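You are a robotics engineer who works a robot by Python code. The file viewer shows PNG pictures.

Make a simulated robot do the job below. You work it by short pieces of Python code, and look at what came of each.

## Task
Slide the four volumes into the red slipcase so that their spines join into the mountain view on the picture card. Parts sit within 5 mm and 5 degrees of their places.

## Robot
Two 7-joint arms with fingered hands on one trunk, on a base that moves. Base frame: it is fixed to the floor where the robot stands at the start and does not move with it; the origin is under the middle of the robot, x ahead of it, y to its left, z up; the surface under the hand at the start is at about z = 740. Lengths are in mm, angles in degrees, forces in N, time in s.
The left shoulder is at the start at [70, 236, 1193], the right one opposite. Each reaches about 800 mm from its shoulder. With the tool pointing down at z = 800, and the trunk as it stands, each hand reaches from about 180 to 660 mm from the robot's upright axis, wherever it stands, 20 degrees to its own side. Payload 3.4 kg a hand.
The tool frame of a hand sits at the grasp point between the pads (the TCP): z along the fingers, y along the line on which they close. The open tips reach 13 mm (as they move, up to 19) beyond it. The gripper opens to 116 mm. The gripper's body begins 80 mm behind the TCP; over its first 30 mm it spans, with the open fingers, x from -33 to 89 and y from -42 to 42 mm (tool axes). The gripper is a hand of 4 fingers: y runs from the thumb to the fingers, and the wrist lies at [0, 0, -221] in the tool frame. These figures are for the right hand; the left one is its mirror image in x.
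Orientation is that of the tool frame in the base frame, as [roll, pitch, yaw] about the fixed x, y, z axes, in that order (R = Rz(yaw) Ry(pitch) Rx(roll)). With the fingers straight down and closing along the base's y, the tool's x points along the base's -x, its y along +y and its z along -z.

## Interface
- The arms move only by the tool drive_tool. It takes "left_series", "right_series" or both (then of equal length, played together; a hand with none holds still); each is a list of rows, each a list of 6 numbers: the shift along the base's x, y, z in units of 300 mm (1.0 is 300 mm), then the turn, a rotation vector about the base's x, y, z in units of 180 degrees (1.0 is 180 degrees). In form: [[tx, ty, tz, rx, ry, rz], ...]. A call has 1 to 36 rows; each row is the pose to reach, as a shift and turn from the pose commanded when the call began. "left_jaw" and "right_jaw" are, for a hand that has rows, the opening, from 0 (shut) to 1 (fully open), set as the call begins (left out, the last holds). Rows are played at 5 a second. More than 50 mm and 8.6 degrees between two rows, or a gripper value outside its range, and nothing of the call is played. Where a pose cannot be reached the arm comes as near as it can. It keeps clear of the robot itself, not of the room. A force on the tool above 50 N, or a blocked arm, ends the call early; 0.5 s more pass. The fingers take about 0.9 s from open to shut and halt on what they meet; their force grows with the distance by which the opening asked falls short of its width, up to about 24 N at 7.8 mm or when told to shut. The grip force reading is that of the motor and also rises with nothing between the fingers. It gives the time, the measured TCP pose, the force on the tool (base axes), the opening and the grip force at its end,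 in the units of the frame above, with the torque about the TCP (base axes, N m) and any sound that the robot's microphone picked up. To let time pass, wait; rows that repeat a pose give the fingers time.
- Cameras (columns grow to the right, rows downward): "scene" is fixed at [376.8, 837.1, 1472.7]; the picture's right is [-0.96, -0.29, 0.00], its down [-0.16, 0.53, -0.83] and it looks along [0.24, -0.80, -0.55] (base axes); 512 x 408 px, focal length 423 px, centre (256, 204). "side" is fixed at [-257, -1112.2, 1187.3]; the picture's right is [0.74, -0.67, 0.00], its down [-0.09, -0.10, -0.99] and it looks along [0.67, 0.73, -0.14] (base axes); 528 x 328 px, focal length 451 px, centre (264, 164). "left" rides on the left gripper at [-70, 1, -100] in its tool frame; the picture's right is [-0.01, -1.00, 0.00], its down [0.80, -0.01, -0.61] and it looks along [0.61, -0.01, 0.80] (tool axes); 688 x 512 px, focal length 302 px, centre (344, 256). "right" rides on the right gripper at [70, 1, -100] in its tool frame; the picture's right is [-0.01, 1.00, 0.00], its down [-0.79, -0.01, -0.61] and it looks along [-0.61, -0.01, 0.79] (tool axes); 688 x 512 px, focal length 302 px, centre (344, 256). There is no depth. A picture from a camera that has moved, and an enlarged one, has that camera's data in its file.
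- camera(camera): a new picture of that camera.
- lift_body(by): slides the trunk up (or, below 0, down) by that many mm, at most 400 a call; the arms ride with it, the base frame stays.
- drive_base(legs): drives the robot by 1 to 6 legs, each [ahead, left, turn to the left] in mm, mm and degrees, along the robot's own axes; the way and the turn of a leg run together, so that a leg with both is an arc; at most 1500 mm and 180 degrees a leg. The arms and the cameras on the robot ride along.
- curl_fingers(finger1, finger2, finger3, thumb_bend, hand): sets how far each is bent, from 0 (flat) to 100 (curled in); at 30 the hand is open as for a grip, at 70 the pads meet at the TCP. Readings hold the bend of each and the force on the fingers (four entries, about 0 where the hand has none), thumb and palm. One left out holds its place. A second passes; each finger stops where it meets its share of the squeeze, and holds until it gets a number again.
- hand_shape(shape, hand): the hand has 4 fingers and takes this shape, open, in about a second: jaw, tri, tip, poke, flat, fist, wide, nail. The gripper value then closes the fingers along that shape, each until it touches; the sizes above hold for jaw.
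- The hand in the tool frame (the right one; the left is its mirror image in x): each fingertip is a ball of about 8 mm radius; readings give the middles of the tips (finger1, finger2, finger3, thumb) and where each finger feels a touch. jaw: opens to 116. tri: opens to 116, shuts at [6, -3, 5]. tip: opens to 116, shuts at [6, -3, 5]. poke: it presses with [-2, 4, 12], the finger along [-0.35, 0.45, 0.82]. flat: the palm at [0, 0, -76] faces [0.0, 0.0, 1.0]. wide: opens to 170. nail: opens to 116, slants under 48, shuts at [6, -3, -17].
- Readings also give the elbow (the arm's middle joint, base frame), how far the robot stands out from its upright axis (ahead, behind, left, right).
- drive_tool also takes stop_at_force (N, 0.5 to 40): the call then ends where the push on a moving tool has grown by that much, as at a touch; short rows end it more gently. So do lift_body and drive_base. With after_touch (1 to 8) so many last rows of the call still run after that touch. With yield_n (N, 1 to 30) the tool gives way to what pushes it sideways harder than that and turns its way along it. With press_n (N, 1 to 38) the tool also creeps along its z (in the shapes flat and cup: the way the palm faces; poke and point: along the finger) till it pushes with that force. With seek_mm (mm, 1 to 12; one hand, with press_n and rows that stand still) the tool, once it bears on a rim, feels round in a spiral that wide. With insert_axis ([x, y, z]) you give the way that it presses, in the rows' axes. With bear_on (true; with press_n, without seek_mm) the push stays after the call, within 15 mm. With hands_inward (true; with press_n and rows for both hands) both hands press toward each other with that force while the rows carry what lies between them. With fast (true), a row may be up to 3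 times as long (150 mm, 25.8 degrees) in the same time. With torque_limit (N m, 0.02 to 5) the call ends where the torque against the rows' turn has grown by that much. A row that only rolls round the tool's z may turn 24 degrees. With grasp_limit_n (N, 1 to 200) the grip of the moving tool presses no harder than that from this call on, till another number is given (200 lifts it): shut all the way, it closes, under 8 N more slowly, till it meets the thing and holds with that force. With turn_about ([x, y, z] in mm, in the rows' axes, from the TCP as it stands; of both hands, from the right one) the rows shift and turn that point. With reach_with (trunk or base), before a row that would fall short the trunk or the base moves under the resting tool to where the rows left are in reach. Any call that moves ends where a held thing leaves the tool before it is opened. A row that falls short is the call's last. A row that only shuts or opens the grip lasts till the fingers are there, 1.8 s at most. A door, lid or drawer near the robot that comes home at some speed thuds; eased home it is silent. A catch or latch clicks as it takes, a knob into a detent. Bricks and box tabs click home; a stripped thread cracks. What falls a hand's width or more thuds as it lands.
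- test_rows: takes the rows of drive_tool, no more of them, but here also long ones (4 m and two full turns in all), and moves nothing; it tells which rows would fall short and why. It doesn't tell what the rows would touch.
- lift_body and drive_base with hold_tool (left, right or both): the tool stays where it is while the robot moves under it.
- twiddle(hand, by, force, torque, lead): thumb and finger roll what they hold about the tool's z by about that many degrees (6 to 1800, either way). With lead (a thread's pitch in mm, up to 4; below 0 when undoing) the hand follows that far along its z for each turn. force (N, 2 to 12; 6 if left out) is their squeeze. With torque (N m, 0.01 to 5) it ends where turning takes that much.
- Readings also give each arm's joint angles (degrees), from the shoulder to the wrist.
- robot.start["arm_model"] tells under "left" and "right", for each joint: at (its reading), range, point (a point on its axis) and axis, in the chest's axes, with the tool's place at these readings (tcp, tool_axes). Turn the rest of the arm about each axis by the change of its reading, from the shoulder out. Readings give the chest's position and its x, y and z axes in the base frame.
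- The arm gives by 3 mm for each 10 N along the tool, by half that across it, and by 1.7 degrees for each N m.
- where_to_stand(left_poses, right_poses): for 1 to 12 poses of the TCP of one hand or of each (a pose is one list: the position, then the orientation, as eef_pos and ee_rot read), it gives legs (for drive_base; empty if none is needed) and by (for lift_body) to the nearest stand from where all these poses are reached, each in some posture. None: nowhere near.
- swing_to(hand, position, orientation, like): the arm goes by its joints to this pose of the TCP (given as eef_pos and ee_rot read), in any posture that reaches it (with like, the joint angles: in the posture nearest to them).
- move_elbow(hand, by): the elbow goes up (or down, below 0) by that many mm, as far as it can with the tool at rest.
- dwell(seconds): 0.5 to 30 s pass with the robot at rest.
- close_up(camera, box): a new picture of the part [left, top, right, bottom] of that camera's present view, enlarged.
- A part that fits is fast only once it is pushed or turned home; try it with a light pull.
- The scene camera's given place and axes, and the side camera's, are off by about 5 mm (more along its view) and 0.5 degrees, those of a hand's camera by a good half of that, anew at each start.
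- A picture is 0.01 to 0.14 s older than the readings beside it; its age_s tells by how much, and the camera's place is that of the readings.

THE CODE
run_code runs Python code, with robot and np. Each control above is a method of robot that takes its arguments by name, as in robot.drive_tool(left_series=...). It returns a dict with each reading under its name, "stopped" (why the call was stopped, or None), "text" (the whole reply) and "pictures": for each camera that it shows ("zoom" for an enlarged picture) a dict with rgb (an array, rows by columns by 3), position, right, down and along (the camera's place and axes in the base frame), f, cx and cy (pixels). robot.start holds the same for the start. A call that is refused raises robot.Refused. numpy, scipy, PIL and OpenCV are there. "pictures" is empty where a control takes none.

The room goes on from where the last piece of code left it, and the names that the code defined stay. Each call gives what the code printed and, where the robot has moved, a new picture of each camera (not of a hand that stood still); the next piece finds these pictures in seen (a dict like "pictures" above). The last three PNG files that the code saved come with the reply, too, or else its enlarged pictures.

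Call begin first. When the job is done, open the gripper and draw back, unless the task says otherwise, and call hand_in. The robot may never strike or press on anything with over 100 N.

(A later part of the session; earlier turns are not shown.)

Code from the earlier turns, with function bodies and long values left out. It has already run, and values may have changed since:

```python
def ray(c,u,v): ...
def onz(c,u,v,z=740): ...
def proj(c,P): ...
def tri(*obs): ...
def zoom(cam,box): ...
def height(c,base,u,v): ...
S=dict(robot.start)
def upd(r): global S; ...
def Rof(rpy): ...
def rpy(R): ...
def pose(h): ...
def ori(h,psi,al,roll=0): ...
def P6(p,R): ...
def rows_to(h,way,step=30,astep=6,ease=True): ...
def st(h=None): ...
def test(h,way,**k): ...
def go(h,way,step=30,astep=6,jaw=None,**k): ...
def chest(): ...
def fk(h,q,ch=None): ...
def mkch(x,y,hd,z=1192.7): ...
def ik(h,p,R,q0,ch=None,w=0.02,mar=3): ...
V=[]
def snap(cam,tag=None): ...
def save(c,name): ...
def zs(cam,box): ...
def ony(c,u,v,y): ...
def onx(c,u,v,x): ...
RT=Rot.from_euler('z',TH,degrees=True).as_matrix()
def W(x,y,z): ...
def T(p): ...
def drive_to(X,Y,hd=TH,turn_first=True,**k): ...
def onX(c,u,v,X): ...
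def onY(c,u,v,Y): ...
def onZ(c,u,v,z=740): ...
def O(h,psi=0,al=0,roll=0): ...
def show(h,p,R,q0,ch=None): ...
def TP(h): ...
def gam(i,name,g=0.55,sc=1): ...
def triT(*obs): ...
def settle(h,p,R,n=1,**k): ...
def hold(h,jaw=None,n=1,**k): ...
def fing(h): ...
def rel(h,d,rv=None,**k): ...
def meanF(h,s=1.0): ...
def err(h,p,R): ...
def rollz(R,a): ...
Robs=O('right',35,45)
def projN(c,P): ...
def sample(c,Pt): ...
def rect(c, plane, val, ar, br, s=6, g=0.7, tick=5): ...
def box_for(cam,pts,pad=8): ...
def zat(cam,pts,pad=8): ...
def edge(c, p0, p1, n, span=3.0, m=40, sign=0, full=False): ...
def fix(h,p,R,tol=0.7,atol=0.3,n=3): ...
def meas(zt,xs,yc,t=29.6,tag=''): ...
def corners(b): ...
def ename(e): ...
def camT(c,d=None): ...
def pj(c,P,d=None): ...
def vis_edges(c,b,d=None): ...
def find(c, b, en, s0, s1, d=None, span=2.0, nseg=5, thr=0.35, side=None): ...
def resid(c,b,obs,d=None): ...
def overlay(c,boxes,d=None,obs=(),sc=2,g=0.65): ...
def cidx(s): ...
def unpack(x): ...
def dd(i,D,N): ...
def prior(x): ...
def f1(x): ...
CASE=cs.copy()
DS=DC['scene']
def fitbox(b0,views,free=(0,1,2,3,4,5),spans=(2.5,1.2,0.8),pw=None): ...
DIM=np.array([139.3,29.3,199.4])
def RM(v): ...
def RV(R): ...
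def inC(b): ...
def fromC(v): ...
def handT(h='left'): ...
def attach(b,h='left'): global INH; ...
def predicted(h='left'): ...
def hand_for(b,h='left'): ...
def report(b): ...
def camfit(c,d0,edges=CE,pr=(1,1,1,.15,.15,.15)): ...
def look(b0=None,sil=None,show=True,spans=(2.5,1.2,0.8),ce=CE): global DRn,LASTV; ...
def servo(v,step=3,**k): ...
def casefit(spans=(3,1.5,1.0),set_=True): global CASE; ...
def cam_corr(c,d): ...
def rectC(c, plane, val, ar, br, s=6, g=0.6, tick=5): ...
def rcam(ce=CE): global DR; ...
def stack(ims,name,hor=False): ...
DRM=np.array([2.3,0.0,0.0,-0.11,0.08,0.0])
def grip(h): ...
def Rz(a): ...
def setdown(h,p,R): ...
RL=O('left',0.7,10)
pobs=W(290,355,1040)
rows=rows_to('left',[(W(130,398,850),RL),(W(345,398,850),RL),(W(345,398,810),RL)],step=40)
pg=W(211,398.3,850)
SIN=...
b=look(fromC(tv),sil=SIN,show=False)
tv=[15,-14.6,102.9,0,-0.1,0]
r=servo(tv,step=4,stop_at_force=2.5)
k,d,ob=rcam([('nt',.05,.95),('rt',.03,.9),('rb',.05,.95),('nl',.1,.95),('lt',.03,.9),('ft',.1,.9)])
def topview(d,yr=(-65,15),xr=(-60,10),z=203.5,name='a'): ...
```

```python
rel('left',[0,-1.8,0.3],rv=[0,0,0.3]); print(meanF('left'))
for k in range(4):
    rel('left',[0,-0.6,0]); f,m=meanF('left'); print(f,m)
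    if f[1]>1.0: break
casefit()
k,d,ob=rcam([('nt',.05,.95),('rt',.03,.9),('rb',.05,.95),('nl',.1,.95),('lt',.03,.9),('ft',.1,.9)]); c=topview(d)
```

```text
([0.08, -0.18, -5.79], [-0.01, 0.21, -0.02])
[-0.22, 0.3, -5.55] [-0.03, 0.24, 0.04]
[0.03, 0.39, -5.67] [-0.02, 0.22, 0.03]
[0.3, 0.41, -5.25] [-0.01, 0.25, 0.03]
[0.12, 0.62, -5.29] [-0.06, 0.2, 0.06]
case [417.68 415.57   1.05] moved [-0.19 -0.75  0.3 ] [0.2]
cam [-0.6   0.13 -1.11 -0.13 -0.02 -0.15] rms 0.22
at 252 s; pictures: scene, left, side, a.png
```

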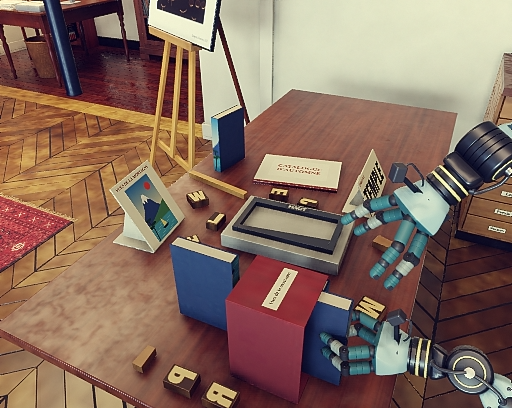

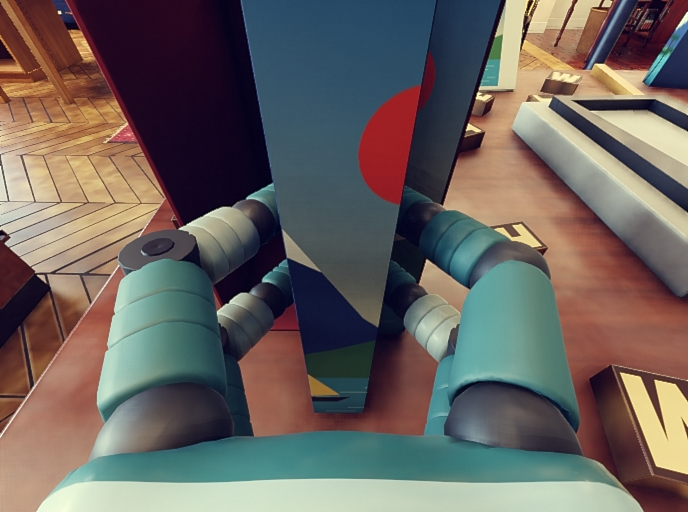

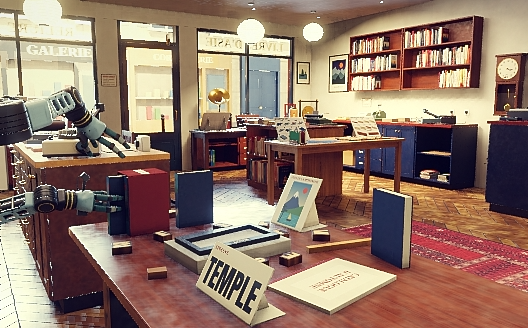

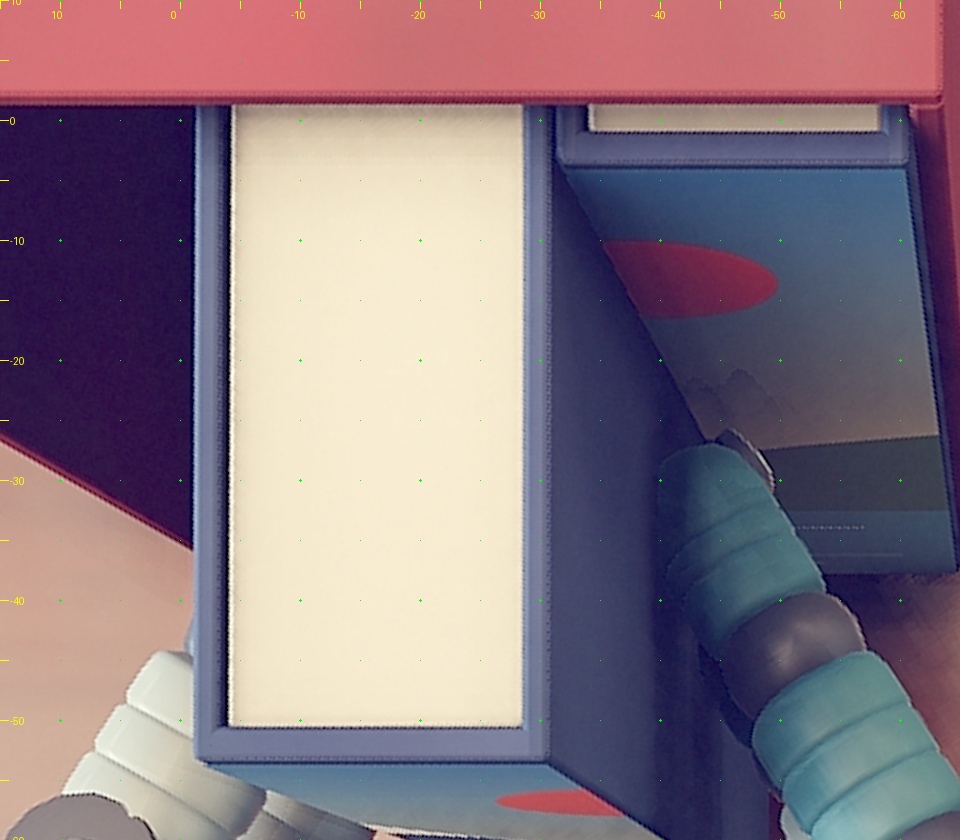

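```python
def release_in():
    for k in range(8):
        rel('left',[0,0,-0.7]); f,m=meanF('left',0.7); print(f,m)
        if f[2]>-2.5: break
    hold('left',jaw=0.30,n=3); fing('left')
    hold('left',jaw=0.42,n=2)
    rel('left',Rz(CASE[5])@np.array([-70,0,0]),step=10); print(TP('left'))
def CP(x,y,z): return RT@fromC([x,y,z,0,0,0])[:3]
release_in(); casefit()
k,d,ob=rcam([('nt',.05,.95),('rt',.03,.9),('rb',.05,.95),('nl',.1,.95),('lt',.03,.9),('ft',.1,.9)]); c=topview(d,z=202.3)
hold('left',jaw=0.0,n=2,grasp_limit_n=8)
RL=O('left',CASE[5],10)
go('left',[(CP(-82,-16.2,70),RL)],step=10); print(inC(np.r_[TP('left'),0,0,0]))
```

```text
[0.45, 1.17, -4.47] [-0.09, 0.2, 0.02]
[-0.34, 2.31, -2.93] [-0.07, 0.16, 0.1]
[-0.85, 1.13, -4.22] [-0.06, 0.13, 0.06]
[-0.76, 1.39, -2.17] [-0.08, 0.07, 0.02]
left w 34.4 g 0.1 ff [0.0, 0.0, 0.0, 0.1, 0.0, 0.0] tips [[-18.7, 25.2, 5.2], [19.0, 26.4, 4.4], [17.3, -24.9, 4.6], [-18.0, -24.8, 4.8]] F [-0.19  0.47 -0.4 ] M [0.0, -0.01, 0.02]
[251.39 395.21 852.5 ]
case [417.55 415.37   1.17] moved [-0.12 -0.21  0.11] [0.21]
cam [-0.59  0.21 -1.1  -0.12 -0.03 -0.14] rms 0.21
[-81.57 -18.06  70.     0.     0.    -1.17]
at 267 s; pictures: scene, left, side, a.png
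```

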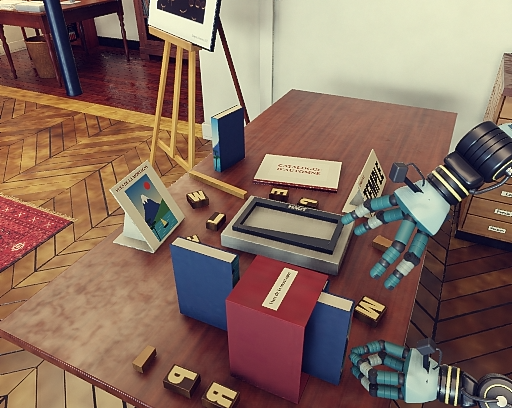

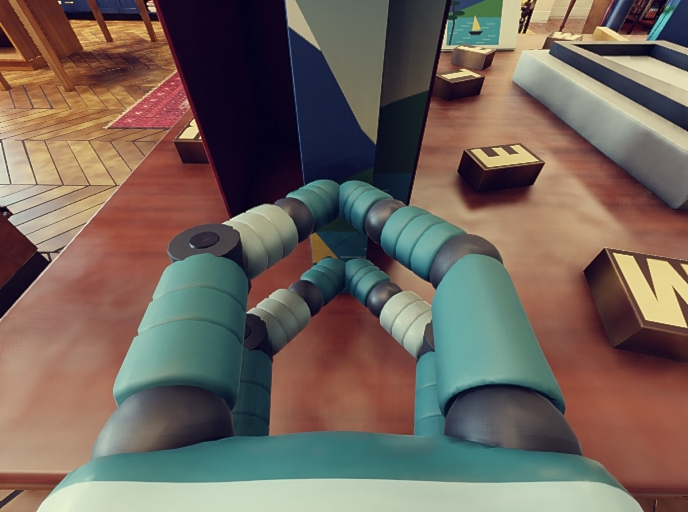

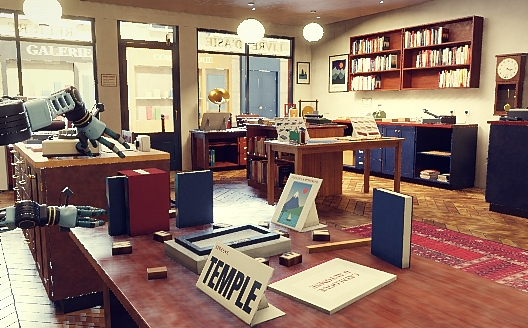

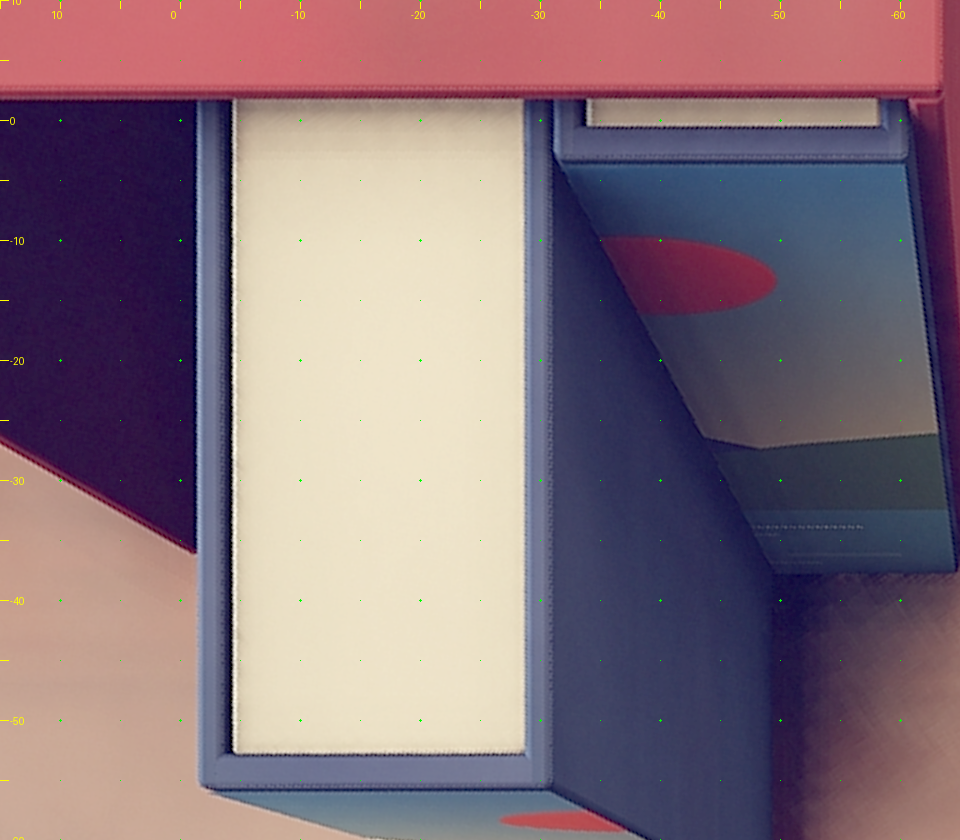

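```python
def relC(d,**k): return rel('left',Rz(CASE[5])@np.array(d,float),**k)
def tcpC(): return inC(np.r_[TP('left'),0,0,0])[:3]
r=relC([30,0,0],step=2,stop_at_force=7); print(tcpC(),meanF('left')); casefit()
r=relC([-23-tcpC()[0],-0.2,0],step=2,stop_at_force=6); print(tcpC(),meanF('left')); casefit()
for k in range(6):
    x0=CASE[0]; relC([1.3,0,0]); f,m=meanF('left',0.6); print(tcpC(),f); casefit()
    if CASE[0]-x0>0.5 or f[0]<-5: break
relC([-60,0,10],step=10)
k,d,ob=rcam([('nt',.05,.95),('rt',.03,.9),('rb',.05,.95),('nl',.1,.95),('lt',.03,.9),('ft',.1,.9)]); c=topview(d,yr=(-66,15),xr=(-45,10),z=202.3)
```

```text
[-54.17 -17.2   69.3 ] ([-2.13, 0.84, -0.36], [-0.01, -0.03, 0.02])
case [417.86 415.31   1.2 ] moved [ 0.31 -0.06  0.03] [0.21]
[-23.11 -17.72  68.8 ] ([-2.76, 0.41, 0.16], [-0.01, -0.04, 0.04])
case [418.12 415.33   1.14] moved [ 0.26  0.02 -0.05] [0.19]
[-21.4 -16.1  69.2] [-3.44, -0.49, 0.04]
case [418.18 415.37   1.12] moved [ 0.06  0.04 -0.02] [0.2]
[-21.16 -16.13  69.  ] [-5.62, -0.18, 1.33]
case [418.31 415.41   1.11] moved [ 0.13  0.04 -0.01] [0.19]
cam [-0.83 -0.49 -0.79  0.2   0.09 -0.2 ] rms 0.14
at 280 s; pictures: scene, left, side, a.png
```

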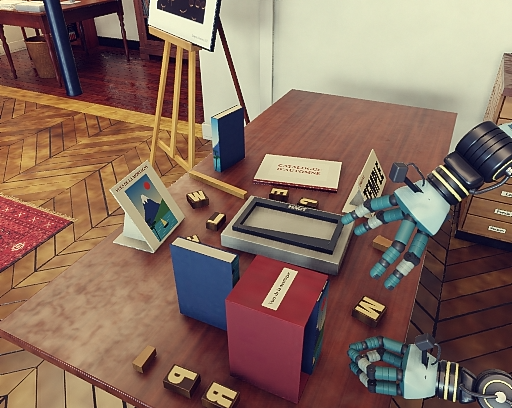

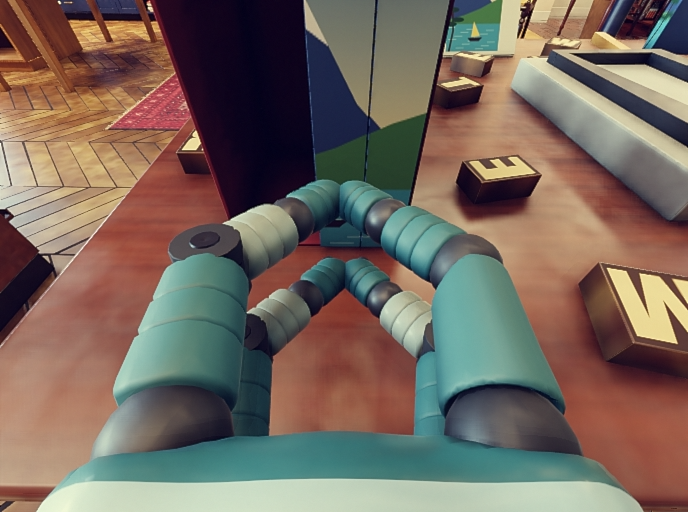

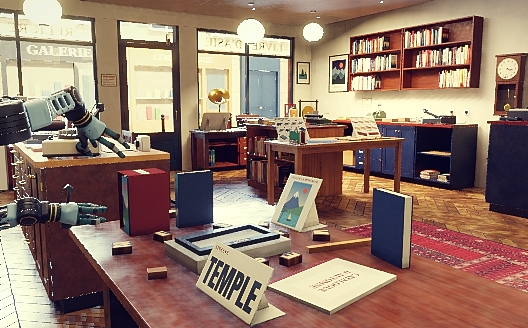

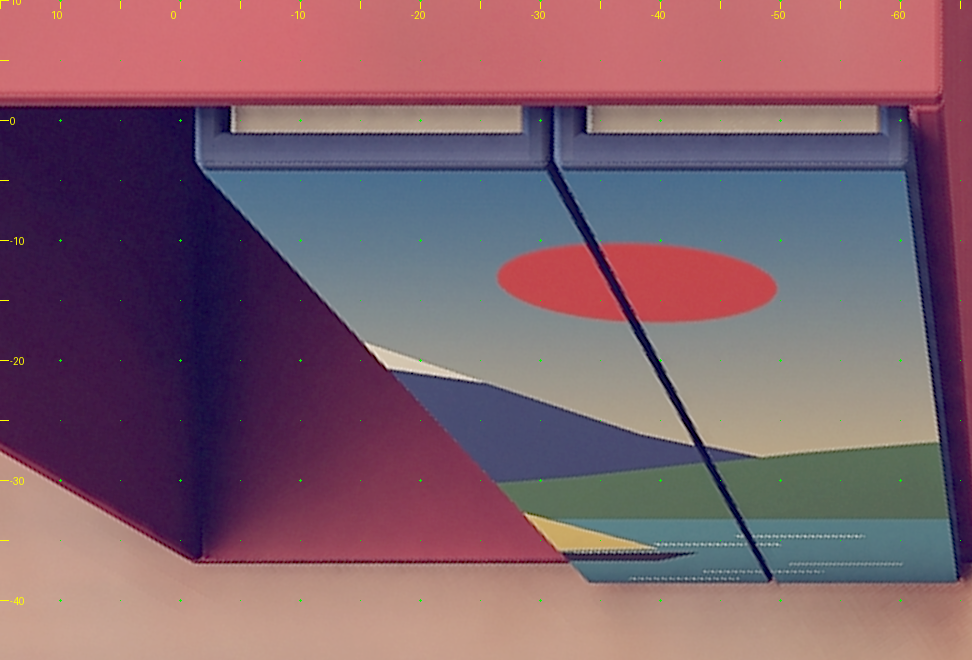

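```python
RL0=O('left',0,10)
go('left',[(W(130,430,850),RL0),(W(125,620,880),RL0)],step=25)
go('right',[(W(170,90,1000+40),O('right',1,65))],jaw=0.7); st('right')
r=upd(robot.lift_body(by=100))
r=drive_to(-350,540); r=drive_to(30,540); print(TP('left'),TP('right'))
RB=O('right',1.1,65)
go('right',[(W(585,374.7,1020),RB)]); st('right')
iB=snap('right'); c=cam_corr(V[iB],DRM)
rect(c,'z',939.5,(335,415),(515,680),s=6).save('a.png')
```

```text
right pos [182.4, 56.5, 1039.9] rot [-179.7, -25.4, -9.3] F [0.5, 0.3, -0.5] M [0.0, 0.0, 0.05] w 80.6 g 0.2 q [107.5, 45.0, -84.0, 107.1, -94.9, 91.1, -29.4] elb [-105.6, -153.6, 1161.6]
t 286.0 base [-304.8, 298.0, -10.3] chest [-298.6, 299.7, 1093.2] stopped None
legs [[1.28840022236826, 300.07615600314637, 0.0]] dt 2.5 now [-343.6   536.46    0.  ] -10.6 None
legs [[373.5563154856489, 6.802994899632175, 0.0]] dt 2.9 now [ 22.53 540.12   0.  ] -10.9 None
[496.57 914.25 979.6 ] [ 538.31  379.38 1139.7 ]
right pos [644.2, 267.8, 1018.4] rot [-179.8, -24.9, -9.1] F [0.0, 0.4, -0.4] M [0.0, -0.02, 0.0] w 80.6 g 0.1 q [95.6, 43.0, -92.3, 101.2, -106.8, 77.0, -31.2] elb [322.7, 74.5, 1214.9]
t 294.9 base [116.9, 527.8, -10.9] chest [116.3, 526.9, 1193.9] stopped None
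at 295 s; pictures: scene, right, left, side, a.png
```

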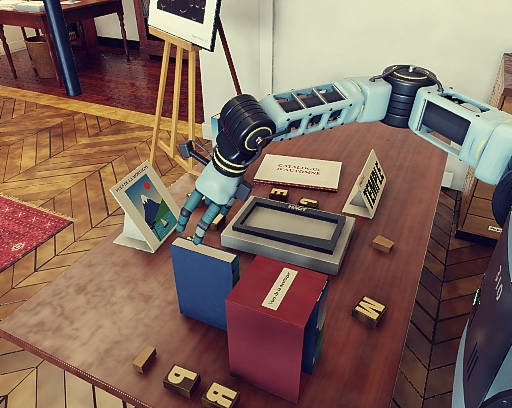

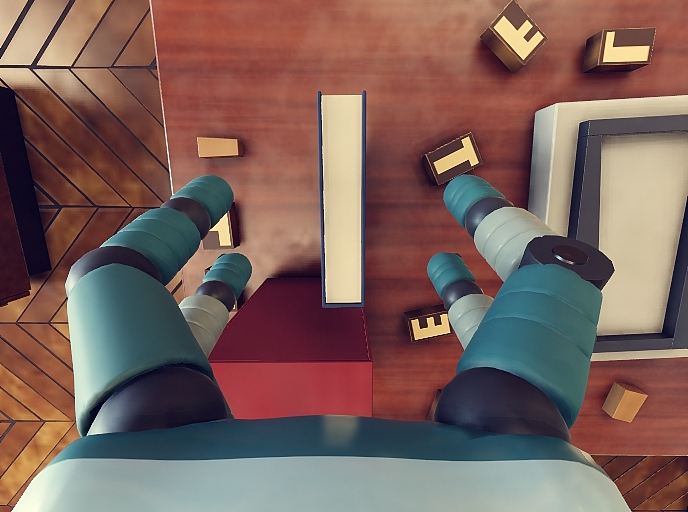

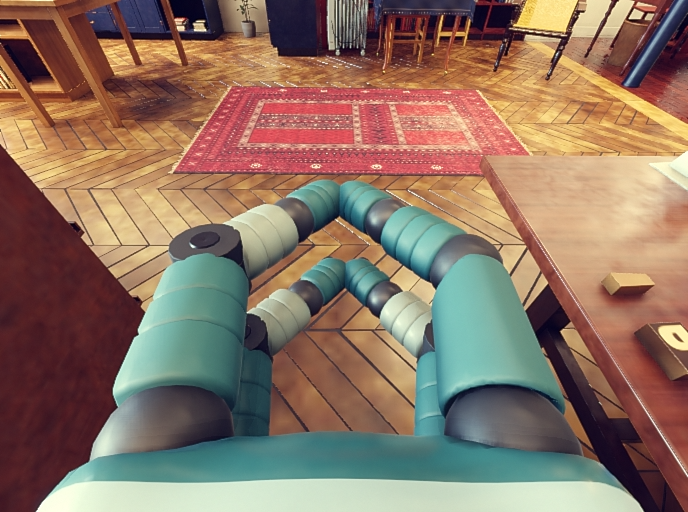

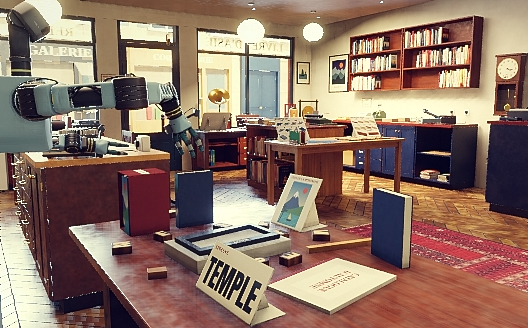

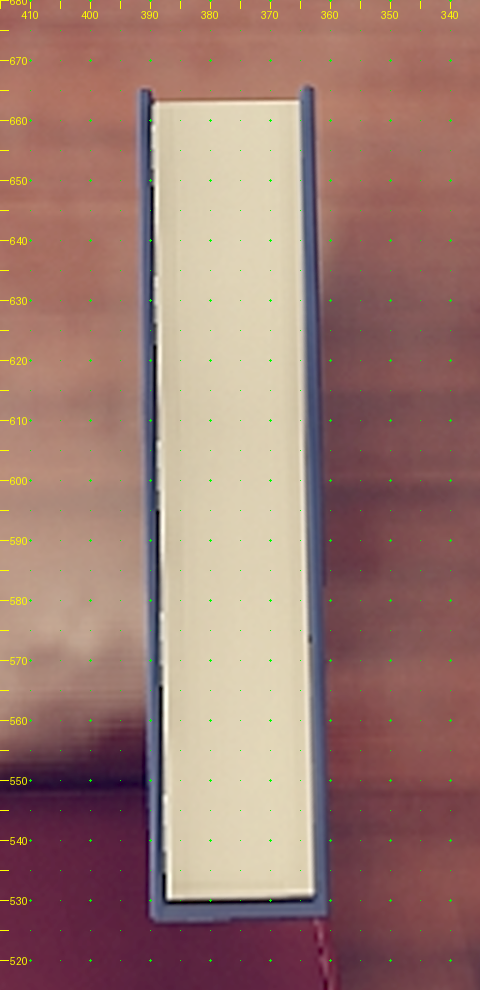

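```python
RB=O('right',0.9,68)
go('right',[(W(596,376.2,965),RB)],step=20)
r=go('right',[(W(596,376.2,905),RB)],step=12,stop_at_force=4); print(err('right',W(596,376.2,905),RB))
assert not r['stopped']
grip('right'); GB=pose('right')
rel('right',[0,0,15],step=4); print(meanF('right'))
rel('right',[5,0,235],step=20); fing('right'); print(TP('right')); st('right')
```

```text
([-1.6, 0.1, 2.0], [0.18, 0.2, 0.17])
right w 27.6 g 5.8 ff [5.2, 5.0, 4.9, 0.0, 5.6, 0.0] tips [[18.7, 22.1, 4.0], [-19.8, 22.4, 4.5], [-19.0, -20.5, 4.3], [19.3, -19.8, 4.2]] F [-0.22  0.67  1.3 ] M [-0.02, 0.02, 0.01]
right w 27.2 g 23.5 ff [21.0, 20.7, 20.2, 0.1, 21.7, 0.1] tips [[19.6, 21.0, 4.1], [-18.7, 21.7, 4.8], [-19.1, -18.6, 2.8], [18.9, -18.8, 4.3]] F [ 0.72 -0.07 -0.8 ] M [-0.03, 0.04, 0.01]
[[19.2, 16.9, 3.6], [-18.6, 15.7, 4.4], [-19.2, -14.5, 4.3], [18.9, -14.2, 3.8]]
([0.12, 0.08, -5.55], [0.02, -0.01, -0.01])
right w 27.2 g 23.6 ff [20.9, 20.6, 20.5, 0.1, 20.8, 0.0] tips [[19.6, 21.0, 4.1], [-18.7, 21.7, 4.8], [-19.1, -18.6, 2.8], [18.9, -18.8, 4.3]] F [-0.07  0.39 -6.1 ] M [0.02, -0.03, 0.05]
[ 601.03  376.84 1157.1 ]
right pos [657.8, 265.6, 1157.1] rot [-179.8, -21.7, -9.2] F [0.0, 0.4, -6.1] M [0.02, -0.03, 0.05] w 27.2 g 23.6 q [108.5, 35.1, -85.2, 84.7, -92.4, 92.0, -42.1] elb [337.1, 109.3, 1272.6]
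t 308.0 base [116.9, 527.8, -10.9] chest [118.1, 526.4, 1191.2] stopped None
at 308 s; pictures: scene, right, side
```

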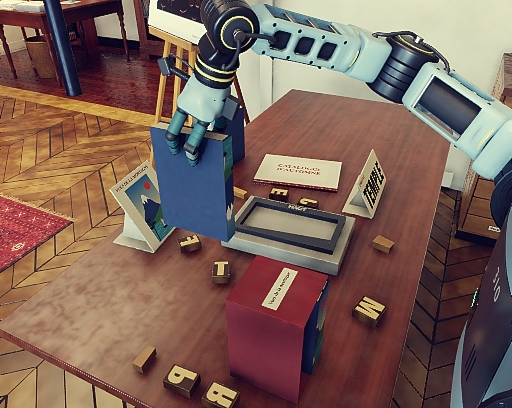

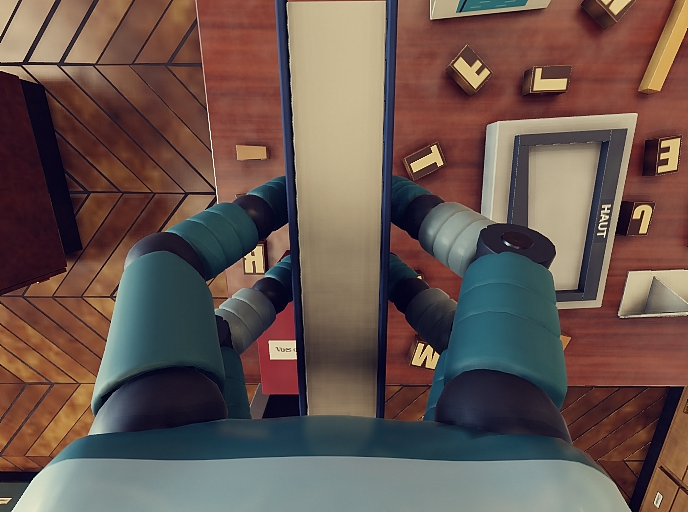

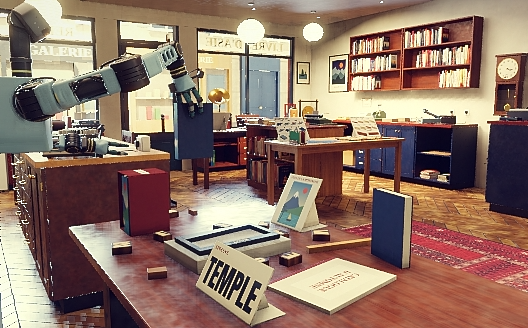

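```python
r=drive_to(-340,540); print(TP('right')); fing('right')
upd(robot.dwell(seconds=0.7))
R1=Rz(0.2)@GB[1]
go('right',[(W(246,427,1157),R1)],step=20); go('right',[(W(248,427,990),R1)],step=20); print(TP('right'))
setdown('right',W(250,427,GB[0][2]),R1)
rel('right',[0,0,100],step=15)
```

```text
legs [[0, 0, 0.8000000000000114], [-362.52986370766087, -0.12114867066102164, 0.0]] dt 3.4 now [-341.21  540.13    0.  ] -10.3 None
[ 240.84  380.33 1155.2 ]
right w 27.2 g 24.3 ff [20.8, 21.1, 20.9, 0.0, 21.0, 0.0] tips [[19.6, 21.0, 4.1], [-18.7, 21.7, 4.8], [-19.1, -18.6, 2.8], [18.9, -18.8, 4.3]] F [ 0.18  0.13 -5.7 ] M [-0.02, -0.0, 0.02]
[249.55 424.95 989.  ]
STOPPED stopped in row 9 (right hand): the force on the tool changed by as much as was asked; the commanded pose now lies on the row's line, as far along as the tool got
[249.3  429.17 907.  ] [-0.4, 0.05, -4.35] [0.02, -0.06, -0.01]
[-0.91, 0.14, -3.92] [0.02, 0.0, 0.04]
[-1.23, -0.54, -2.46] [0.04, -0.04, -0.05]
[-2.31, -0.32, 0.04] [-0.0, -0.04, 0.0]
right w 62.9 g 0.0 ff [0.0, 0.0, 0.1, 0.0, 0.0, 0.1] tips [[19.6, 40.4, 3.9], [-19.1, 39.5, 4.1], [-19.1, -39.8, 5.0], [18.9, -39.7, 4.1]] F [ 0.29 -1.07 -0.4 ] M [-0.01, 0.01, 0.02]
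at 329 s; pictures: scene, right, left, side
```

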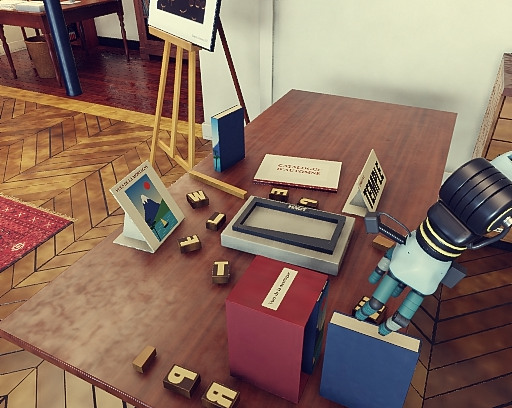

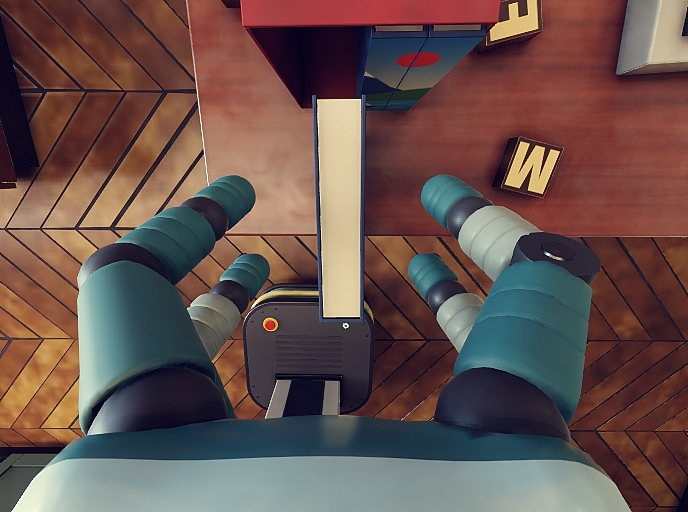

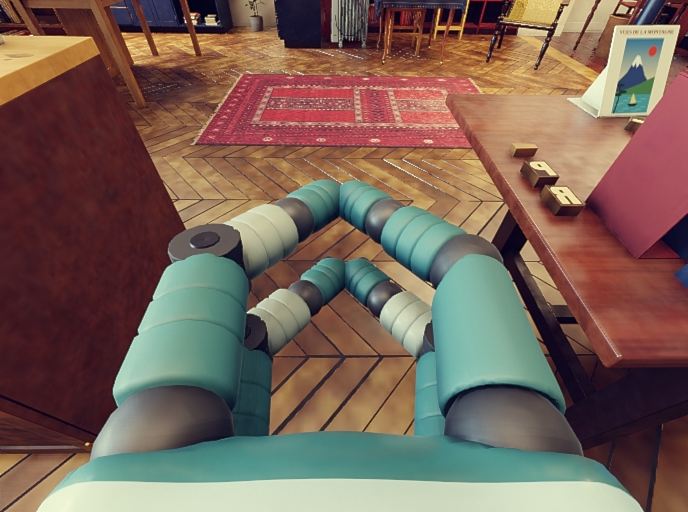

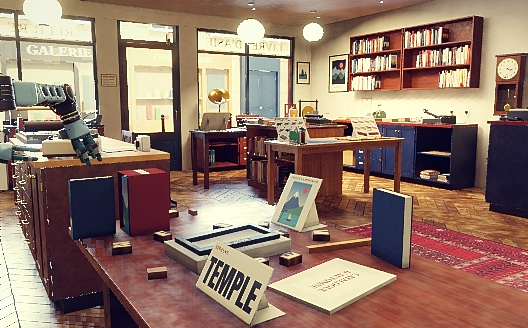

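```python
go('right',[(W(200,420,1200),O('right',10,60))],jaw=1.0)
r=drive_to(-352,270); r=upd(robot.lift_body(by=-100)); print(TP('left'),TP('right'))
RF=O('left',1.1,0)
go('left',[(W(110,430,860),RF)],step=20,jaw=0.6,grasp_limit_n=200); st('left')
print(S.get("left joints allow a turn about the tool's z of"))
i=snap('left')
way=[(None,rollz(RF,-90)),(None,rollz(RF,-180)),(W(230,428,840),None),(W(230,428,900),None),(W(150,428,900),None),(None,rollz(RF,-90)),(None,RF),(W(230,428,840),None)]
rows=rows_to('left',way,step=50,astep=22); print(len(rows),robot.test_rows(left_series=rows)['text'])
```

```text
legs [[-9.84786976524996, -270.1696483859751, 0.0]] dt 2.1 now [-351.92  267.84    0.  ] -10.5 None
[119.75 647.84 879.7 ] [ 187.33  153.23 1101.2 ]
left pos [183.9, 404.7, 860.8] rot [-144.6, 89.9, -153.6] F [-0.9, -0.5, -0.5] M [0.02, 0.0, 0.03] w 70.4 g 0.0 q [-35.7, -8.2, -13.2, 130.5, -57.8, -8.6, 133.2] elb [-326.6, 524.3, 854.0]
t 338.4 base [-299.5, 325.3, -10.5] chest [-296.1, 324.6, 1090.6] stopped None
[360.0, 0.0]
29 left hand would fall short: row 3, 4, 5, 6, 7, 8, 9, 10, 11, 12, 13, 14, 15, 16, 17, 18, 19, 20, 21, 22, 23, 24 (row 3: the arm would meet the robot's body; short by 1.0 mm and 15.0 degrees; another posture of the arm reaches the last pose; with reach_with the robot looks for a place from which the rows are in reach)
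left fingertips at the last pose, as now bent (base frame): [[313.0, 422.0, 859.0], [313.0, 422.0, 821.0], [299.0, 338.0, 820.0], [299.0, 337.0, 858.0]]
at 338 s; pictures: scene, right, left, side
```

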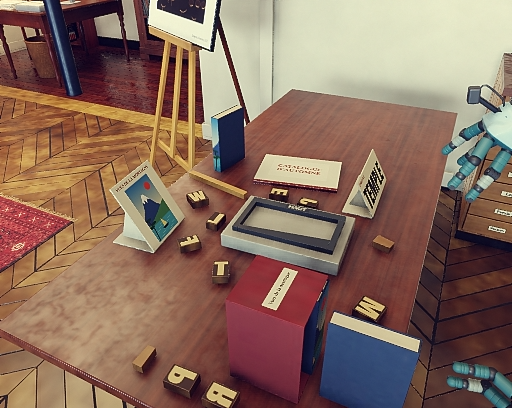

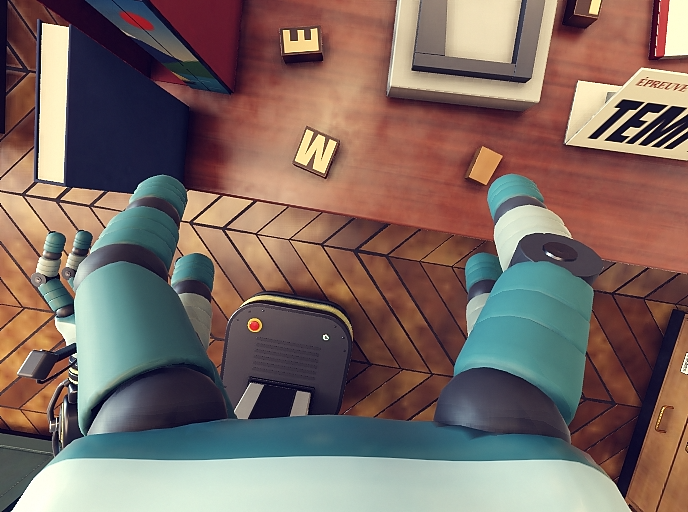

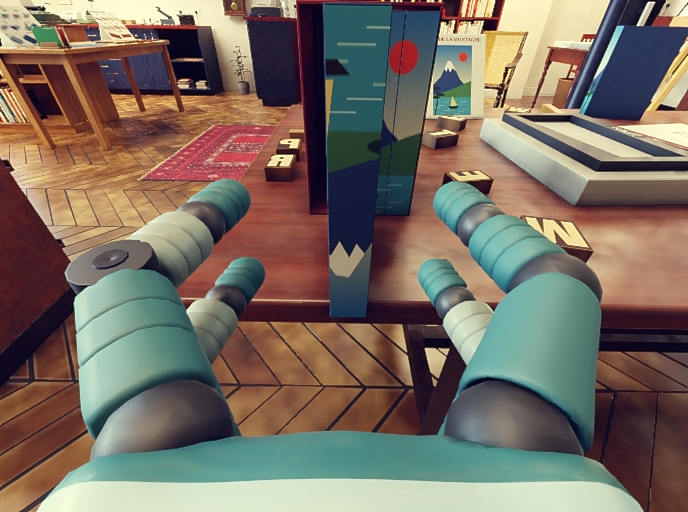

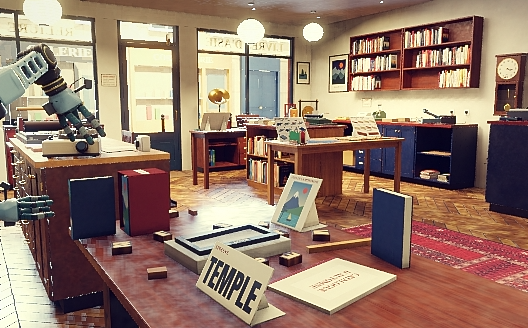

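```python
go('left',[(W(110,540,860),RF)],step=20); st('left')
r=drive_to(-370,180); print(TP('left'),TP('right'))
way=[(W(105,430,860),RF),(None,rollz(RF,90)),(None,rollz(RF,180)),(W(230,428,840),None),(W(230,428,900),None),(W(150,428,900),None),(None,rollz(RF,90)),(None,RF),(W(230,428,840),None)]
rows=rows_to('left',way,step=50,astep=22); print(len(rows),robot.test_rows(left_series=rows)['text'])
```

```text
left pos [203.7, 509.9, 860.1] rot [-135.0, 89.9, -144.0] F [-0.2, -0.4, -0.1] M [-0.01, 0.01, -0.03] w 70.4 g 0.0 q [-36.3, 12.0, 2.5, 132.4, -41.5, -9.5, 142.4] elb [-309.7, 626.0, 857.3]
t 340.2 base [-299.5, 325.3, -10.5] chest [-296.0, 325.1, 1090.3] stopped None
legs [[-17.481548956629176, -87.86073432893099, 0.0]] dt 1.8 now [-369.48  179.38    0.  ] -10.3 None
[ 94.45 447.7  860.6 ] [ 170.8    62.42 1100.5 ]
30 left hand would fall short: row 11, 12, 13, 14, 15, 16, 17, 18, 19 (row 11: the arm would meet the robot's body; short by 0.0 mm and 47.0 degrees; another posture of the arm reaches the last pose; with reach_with the robot looks for a place from which the rows are in reach)
left fingertips at the last pose, as now bent (base frame): [[313.0, 423.0, 858.0], [313.0, 423.0, 820.0], [300.0, 338.0, 820.0], [300.0, 338.0, 858.0]]
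at 342 s; pictures: scene, right, left, side
```

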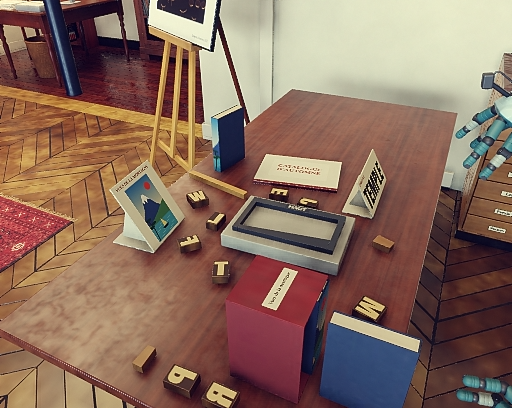

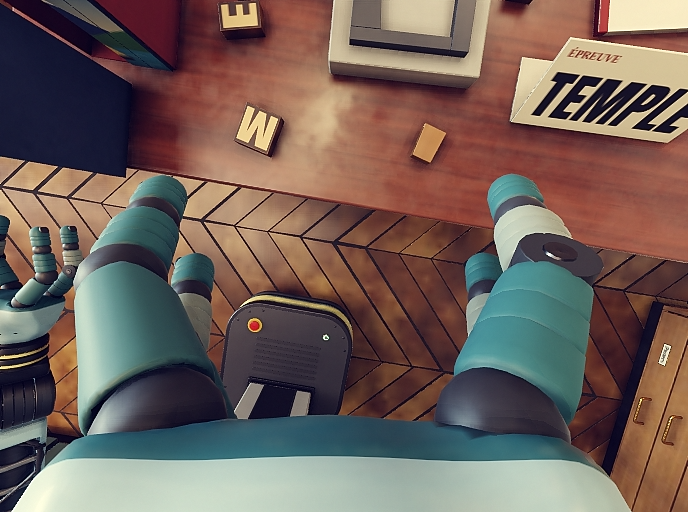

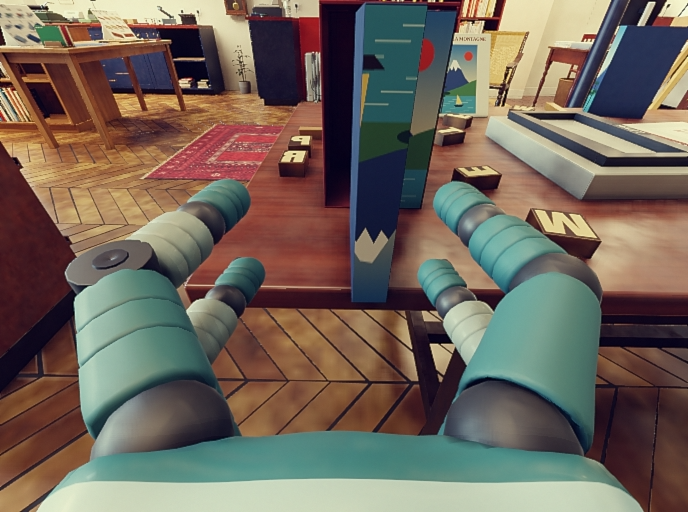

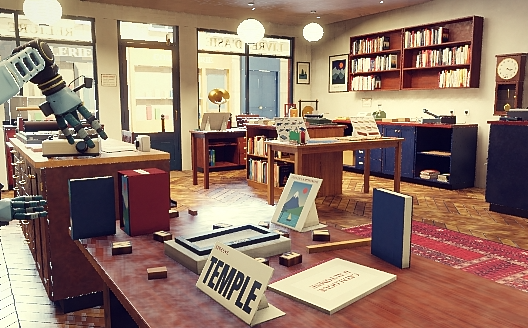

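```python
go('left',[(W(100,430,870),RF)],step=20)
go('left',[(None,rollz(RF,90))],astep=8); st('left')
RD=rollz(RF,180)
print(robot.test_rows(left_series=rows_to('left',[(None,RD),(W(230,428,840),None),(W(230,428,900),None),(W(150,428,900),None),(None,rollz(RF,90)),(None,RF),(W(230,428,840),None)],step=50,astep=15))['text'])
go('left',[(W(100,430,850),RD)],astep=8); st('left'); print(err('left',W(100,430,850),RD))
iS=zoom('scene',[300,290,440,408])
bB,OB,rms=fitbox(np.r_[250,428,839,0,0,1.1,DIM],[(iS,DS,[('rt',.05,.95,'out'),('lb',.3,.95,None),('fl',.05,.95,None),('nl',.3,.97,None),('nt',.1,.9,'out')])],free=(0,1,5),spans=(4,2,1)); print(bB,rms)
overlay(iS,[bB],DS,OB[0]).save('a.png')
```

```text
left pos [173.8, 405.8, 869.7] rot [90.0, 0.0, 81.1] F [0.1, -0.8, -0.5] M [-0.01, 0.04, -0.01] w 70.4 g 0.1 q [-30.8, 38.5, -11.5, 133.5, -63.3, -34.1, 87.8] elb [-277.3, 639.7, 888.4]
t 346.2 base [-332.3, 241.4, -10.3] chest [-327.8, 239.2, 1090.2] stopped None
every row is in reach
left fingertips at the last pose, as now bent (base frame): [[313.0, 423.0, 859.0], [313.0, 423.0, 821.0], [300.0, 338.0, 821.0], [300.0, 338.0, 859.0]]
left pos [173.8, 407.1, 847.2] rot [-168.2, -89.9, -20.4] F [-0.4, -0.2, 0.4] M [0.03, -0.02, 0.02] w 70.4 g 0.1 q [-21.9, 55.0, -26.1, 129.9, -66.7, -49.1, 13.0] elb [-219.8, 679.7, 925.2]
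t 349.2 base [-332.3, 241.4, -10.3] chest [-327.6, 239.3, 1090.3] stopped None
([-0.3, 1.3, -2.8], [0.02, 0.1, 0.4])
[249.02 429.05 839.     0.     0.     0.08 139.3   29.3  199.4 ] [0.31]
at 349 s; pictures: scene, left, side, a.png
```

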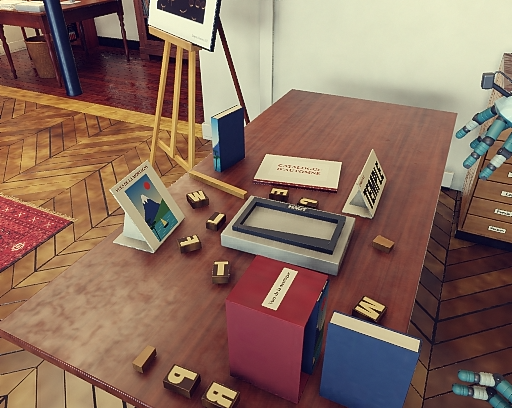

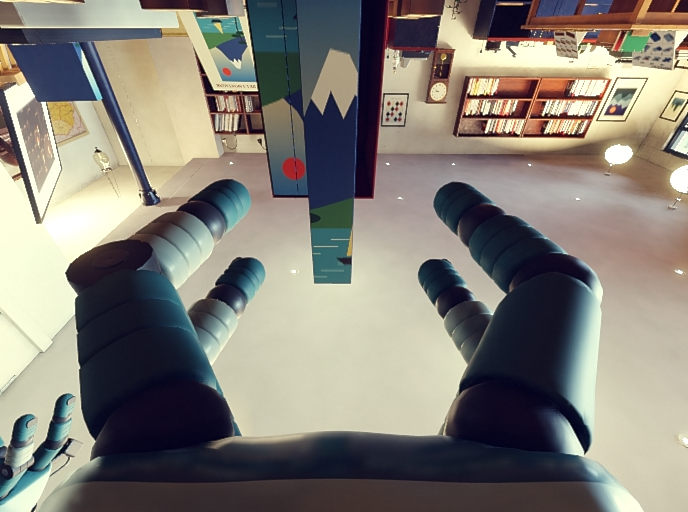

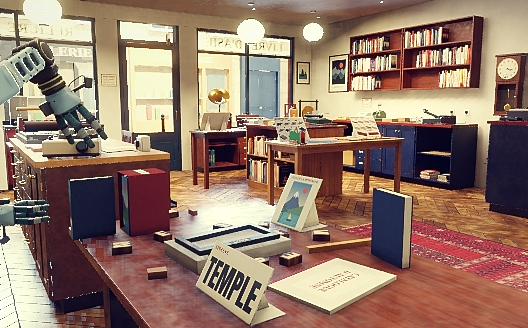

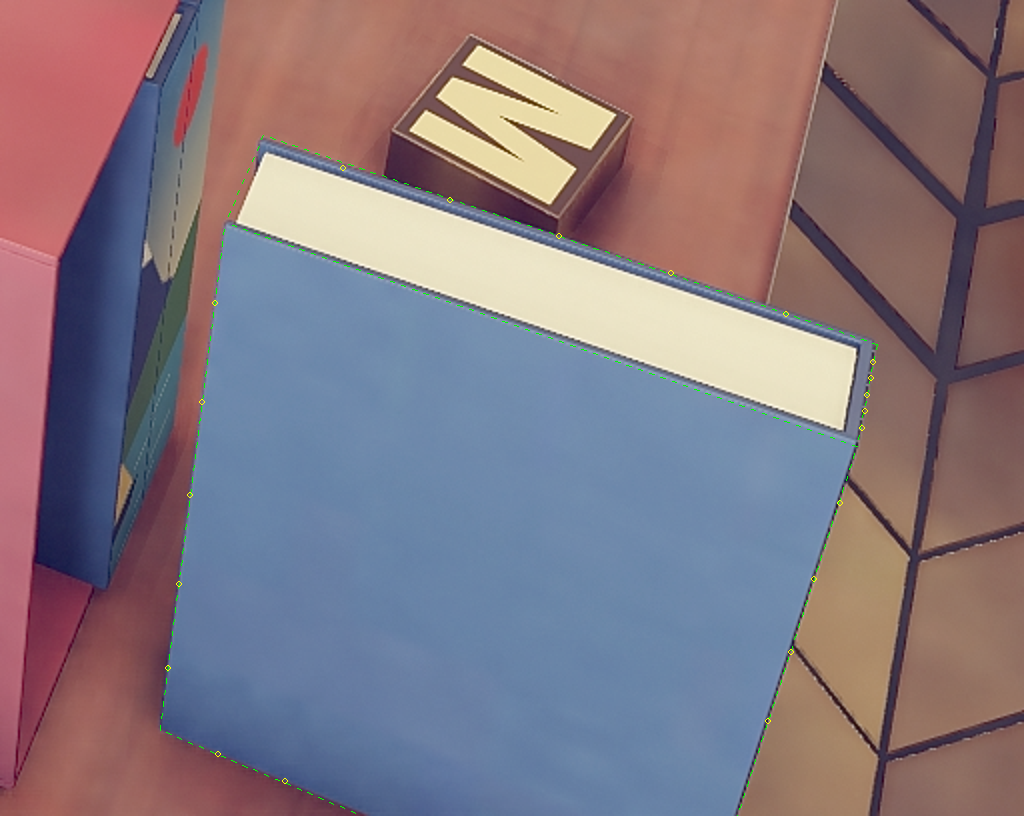

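```python
RD=O('left',0.4,0,180); pg=W(229,428.7,845)
go('left',[(W(150,428.3,845),RD)],step=15)
r=go('left',[(pg,RD)],step=10,stop_at_force=4); print(err('left',pg,RD)); assert not r['stopped']
grip('left'); GF=pose('left')
rel('left',[0,0,12],step=3); print(meanF('left'))
go('left',[(W(200,430,900),RD),(W(150,430,910),RD)],step=12); fing('left'); st('left')
```

```text
([2.2, -1.7, 1.1], [0.12, 0.16, -0.1])
left w 27.8 g 6.3 ff [4.6, 5.0, 5.2, 0.1, 4.0, 0.0] tips [[-19.1, 20.9, 4.1], [18.8, 20.3, 4.8], [19.1, -21.5, 4.0], [-19.4, -21.6, 4.2]] F [ 0.43 -0.13 -0.3 ] M [-0.04, -0.01, 0.0]
left w 27.0 g 23.9 ff [21.3, 21.4, 21.4, 0.0, 21.0, 0.1] tips [[-19.1, 19.9, 4.5], [19.3, 20.1, 4.1], [19.2, -19.9, 3.4], [-19.0, -20.1, 2.9]] F [ 2.07 -0.24 -0.9 ] M [0.02, -0.09, -0.01]
[[-19.0, 14.5, 5.1], [19.0, 15.2, 4.1], [19.2, -14.9, 3.7], [-18.7, -15.0, 3.6]]
([0.18, 0.23, -5.73], [0.0, 0.15, -0.03])
left w 27.0 g 24.0 ff [22.4, 21.7, 21.9, 0.0, 22.2, 0.0] tips [[-19.1, 19.9, 4.5], [18.9, 20.2, 4.7], [19.2, -19.9, 3.4], [-19.0, -20.1, 2.9]] F [ 0.05  0.31 -5.4 ] M [0.01, 0.11, 0.0]
left pos [221.1, 396.7, 911.2] rot [115.5, -89.8, 54.6] F [0.1, 0.3, -5.4] M [0.03, 0.11, 0.0] w 27.0 g 24.0 q [-7.7, 58.1, -25.4, 132.7, -45.5, -48.3, 0.2] elb [-176.1, 682.8, 937.2]
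t 363.1 base [-332.3, 241.4, -10.3] chest [-328.6, 240.1, 1088.6] stopped None
at 363 s; pictures: scene, left, side
```

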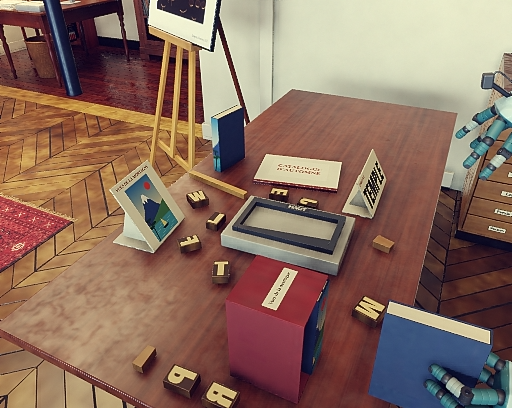

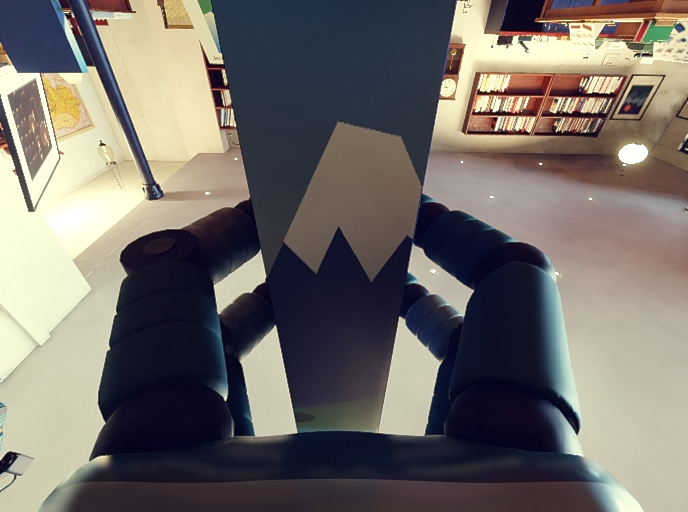

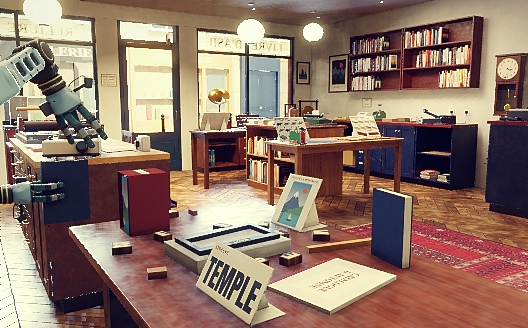

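```python
RU=O('left',0.4,0)
print(robot.test_rows(left_series=rows_to('left',[(None,rollz(RU,90)),(None,rollz(RU,10))],astep=8))['text'][:200])
r=go('left',[(W(150,430,910),rollz(RU,90))],astep=4); fing('left'); st('left'); save(robot.camera(camera='scene')['pictures']['scene'],'a')
assert not r['stopped'] and S['left_width']>20
r=go('left',[(W(150,430,910),RU)],astep=4); fing('left'); st('left'); print(err('left',W(150,430,910),RU))
```

```text
every row is in reach
left fingertips at the last pose, as now bent (base frame): [[229.0, 412.0, 933.0], [230.0, 418.0, 895.0], [223.0, 380.0, 888.0], [221.0, 373.0, 926.0]]
left w 27.2 g 23.9 ff [20.2, 21.5, 24.9, 0.1, 22.5, 0.0] tips [[-19.4, 19.2, 4.1], [18.9, 19.3, 4.3], [19.2, -19.9, 3.4], [-19.5, -20.3, 3.6]] F [-0.08 -0.12 -6.3 ] M [0.05, 0.09, -0.02]
left pos [224.6, 396.5, 909.1] rot [90.4, -0.3, 80.4] F [-0.1, -0.1, -6.3] M [0.07, 0.08, -0.02] w 27.2 g 23.9 q [-18.6, 29.7, -7.6, 132.1, -34.9, -30.4, 57.0] elb [-244.3, 600.9, 852.3]
t 368.2 base [-332.3, 241.4, -10.3] chest [-328.7, 239.8, 1088.3] stopped None
left w 26.9 g 23.9 ff [21.2, 23.2, 24.1, 0.0, 20.4, 0.1] tips [[-19.4, 19.2, 4.1], [18.9, 19.3, 4.3], [19.2, -19.9, 3.4], [-19.5, -20.3, 3.6]] F [-0.28 -0.15 -5.4 ] M [0.01, 0.12, 0.01]
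left pos [222.0, 395.9, 911.6] rot [165.7, 89.9, 156.3] F [-0.3, -0.1, -5.4] M [0.03, 0.12, 0.01] w 26.9 g 23.9 q [-20.4, 3.7, 1.5, 132.7, -1.7, -22.5, 95.6] elb [-285.3, 488.9, 824.1]
t 373.4 base [-332.3, 241.4, -10.3] chest [-328.9, 239.1, 1089.6] stopped None
([-0.9, -1.3, 1.6], [0.02, 0.1, 0.3])
at 373 s; pictures: scene, left, side, a.png
```

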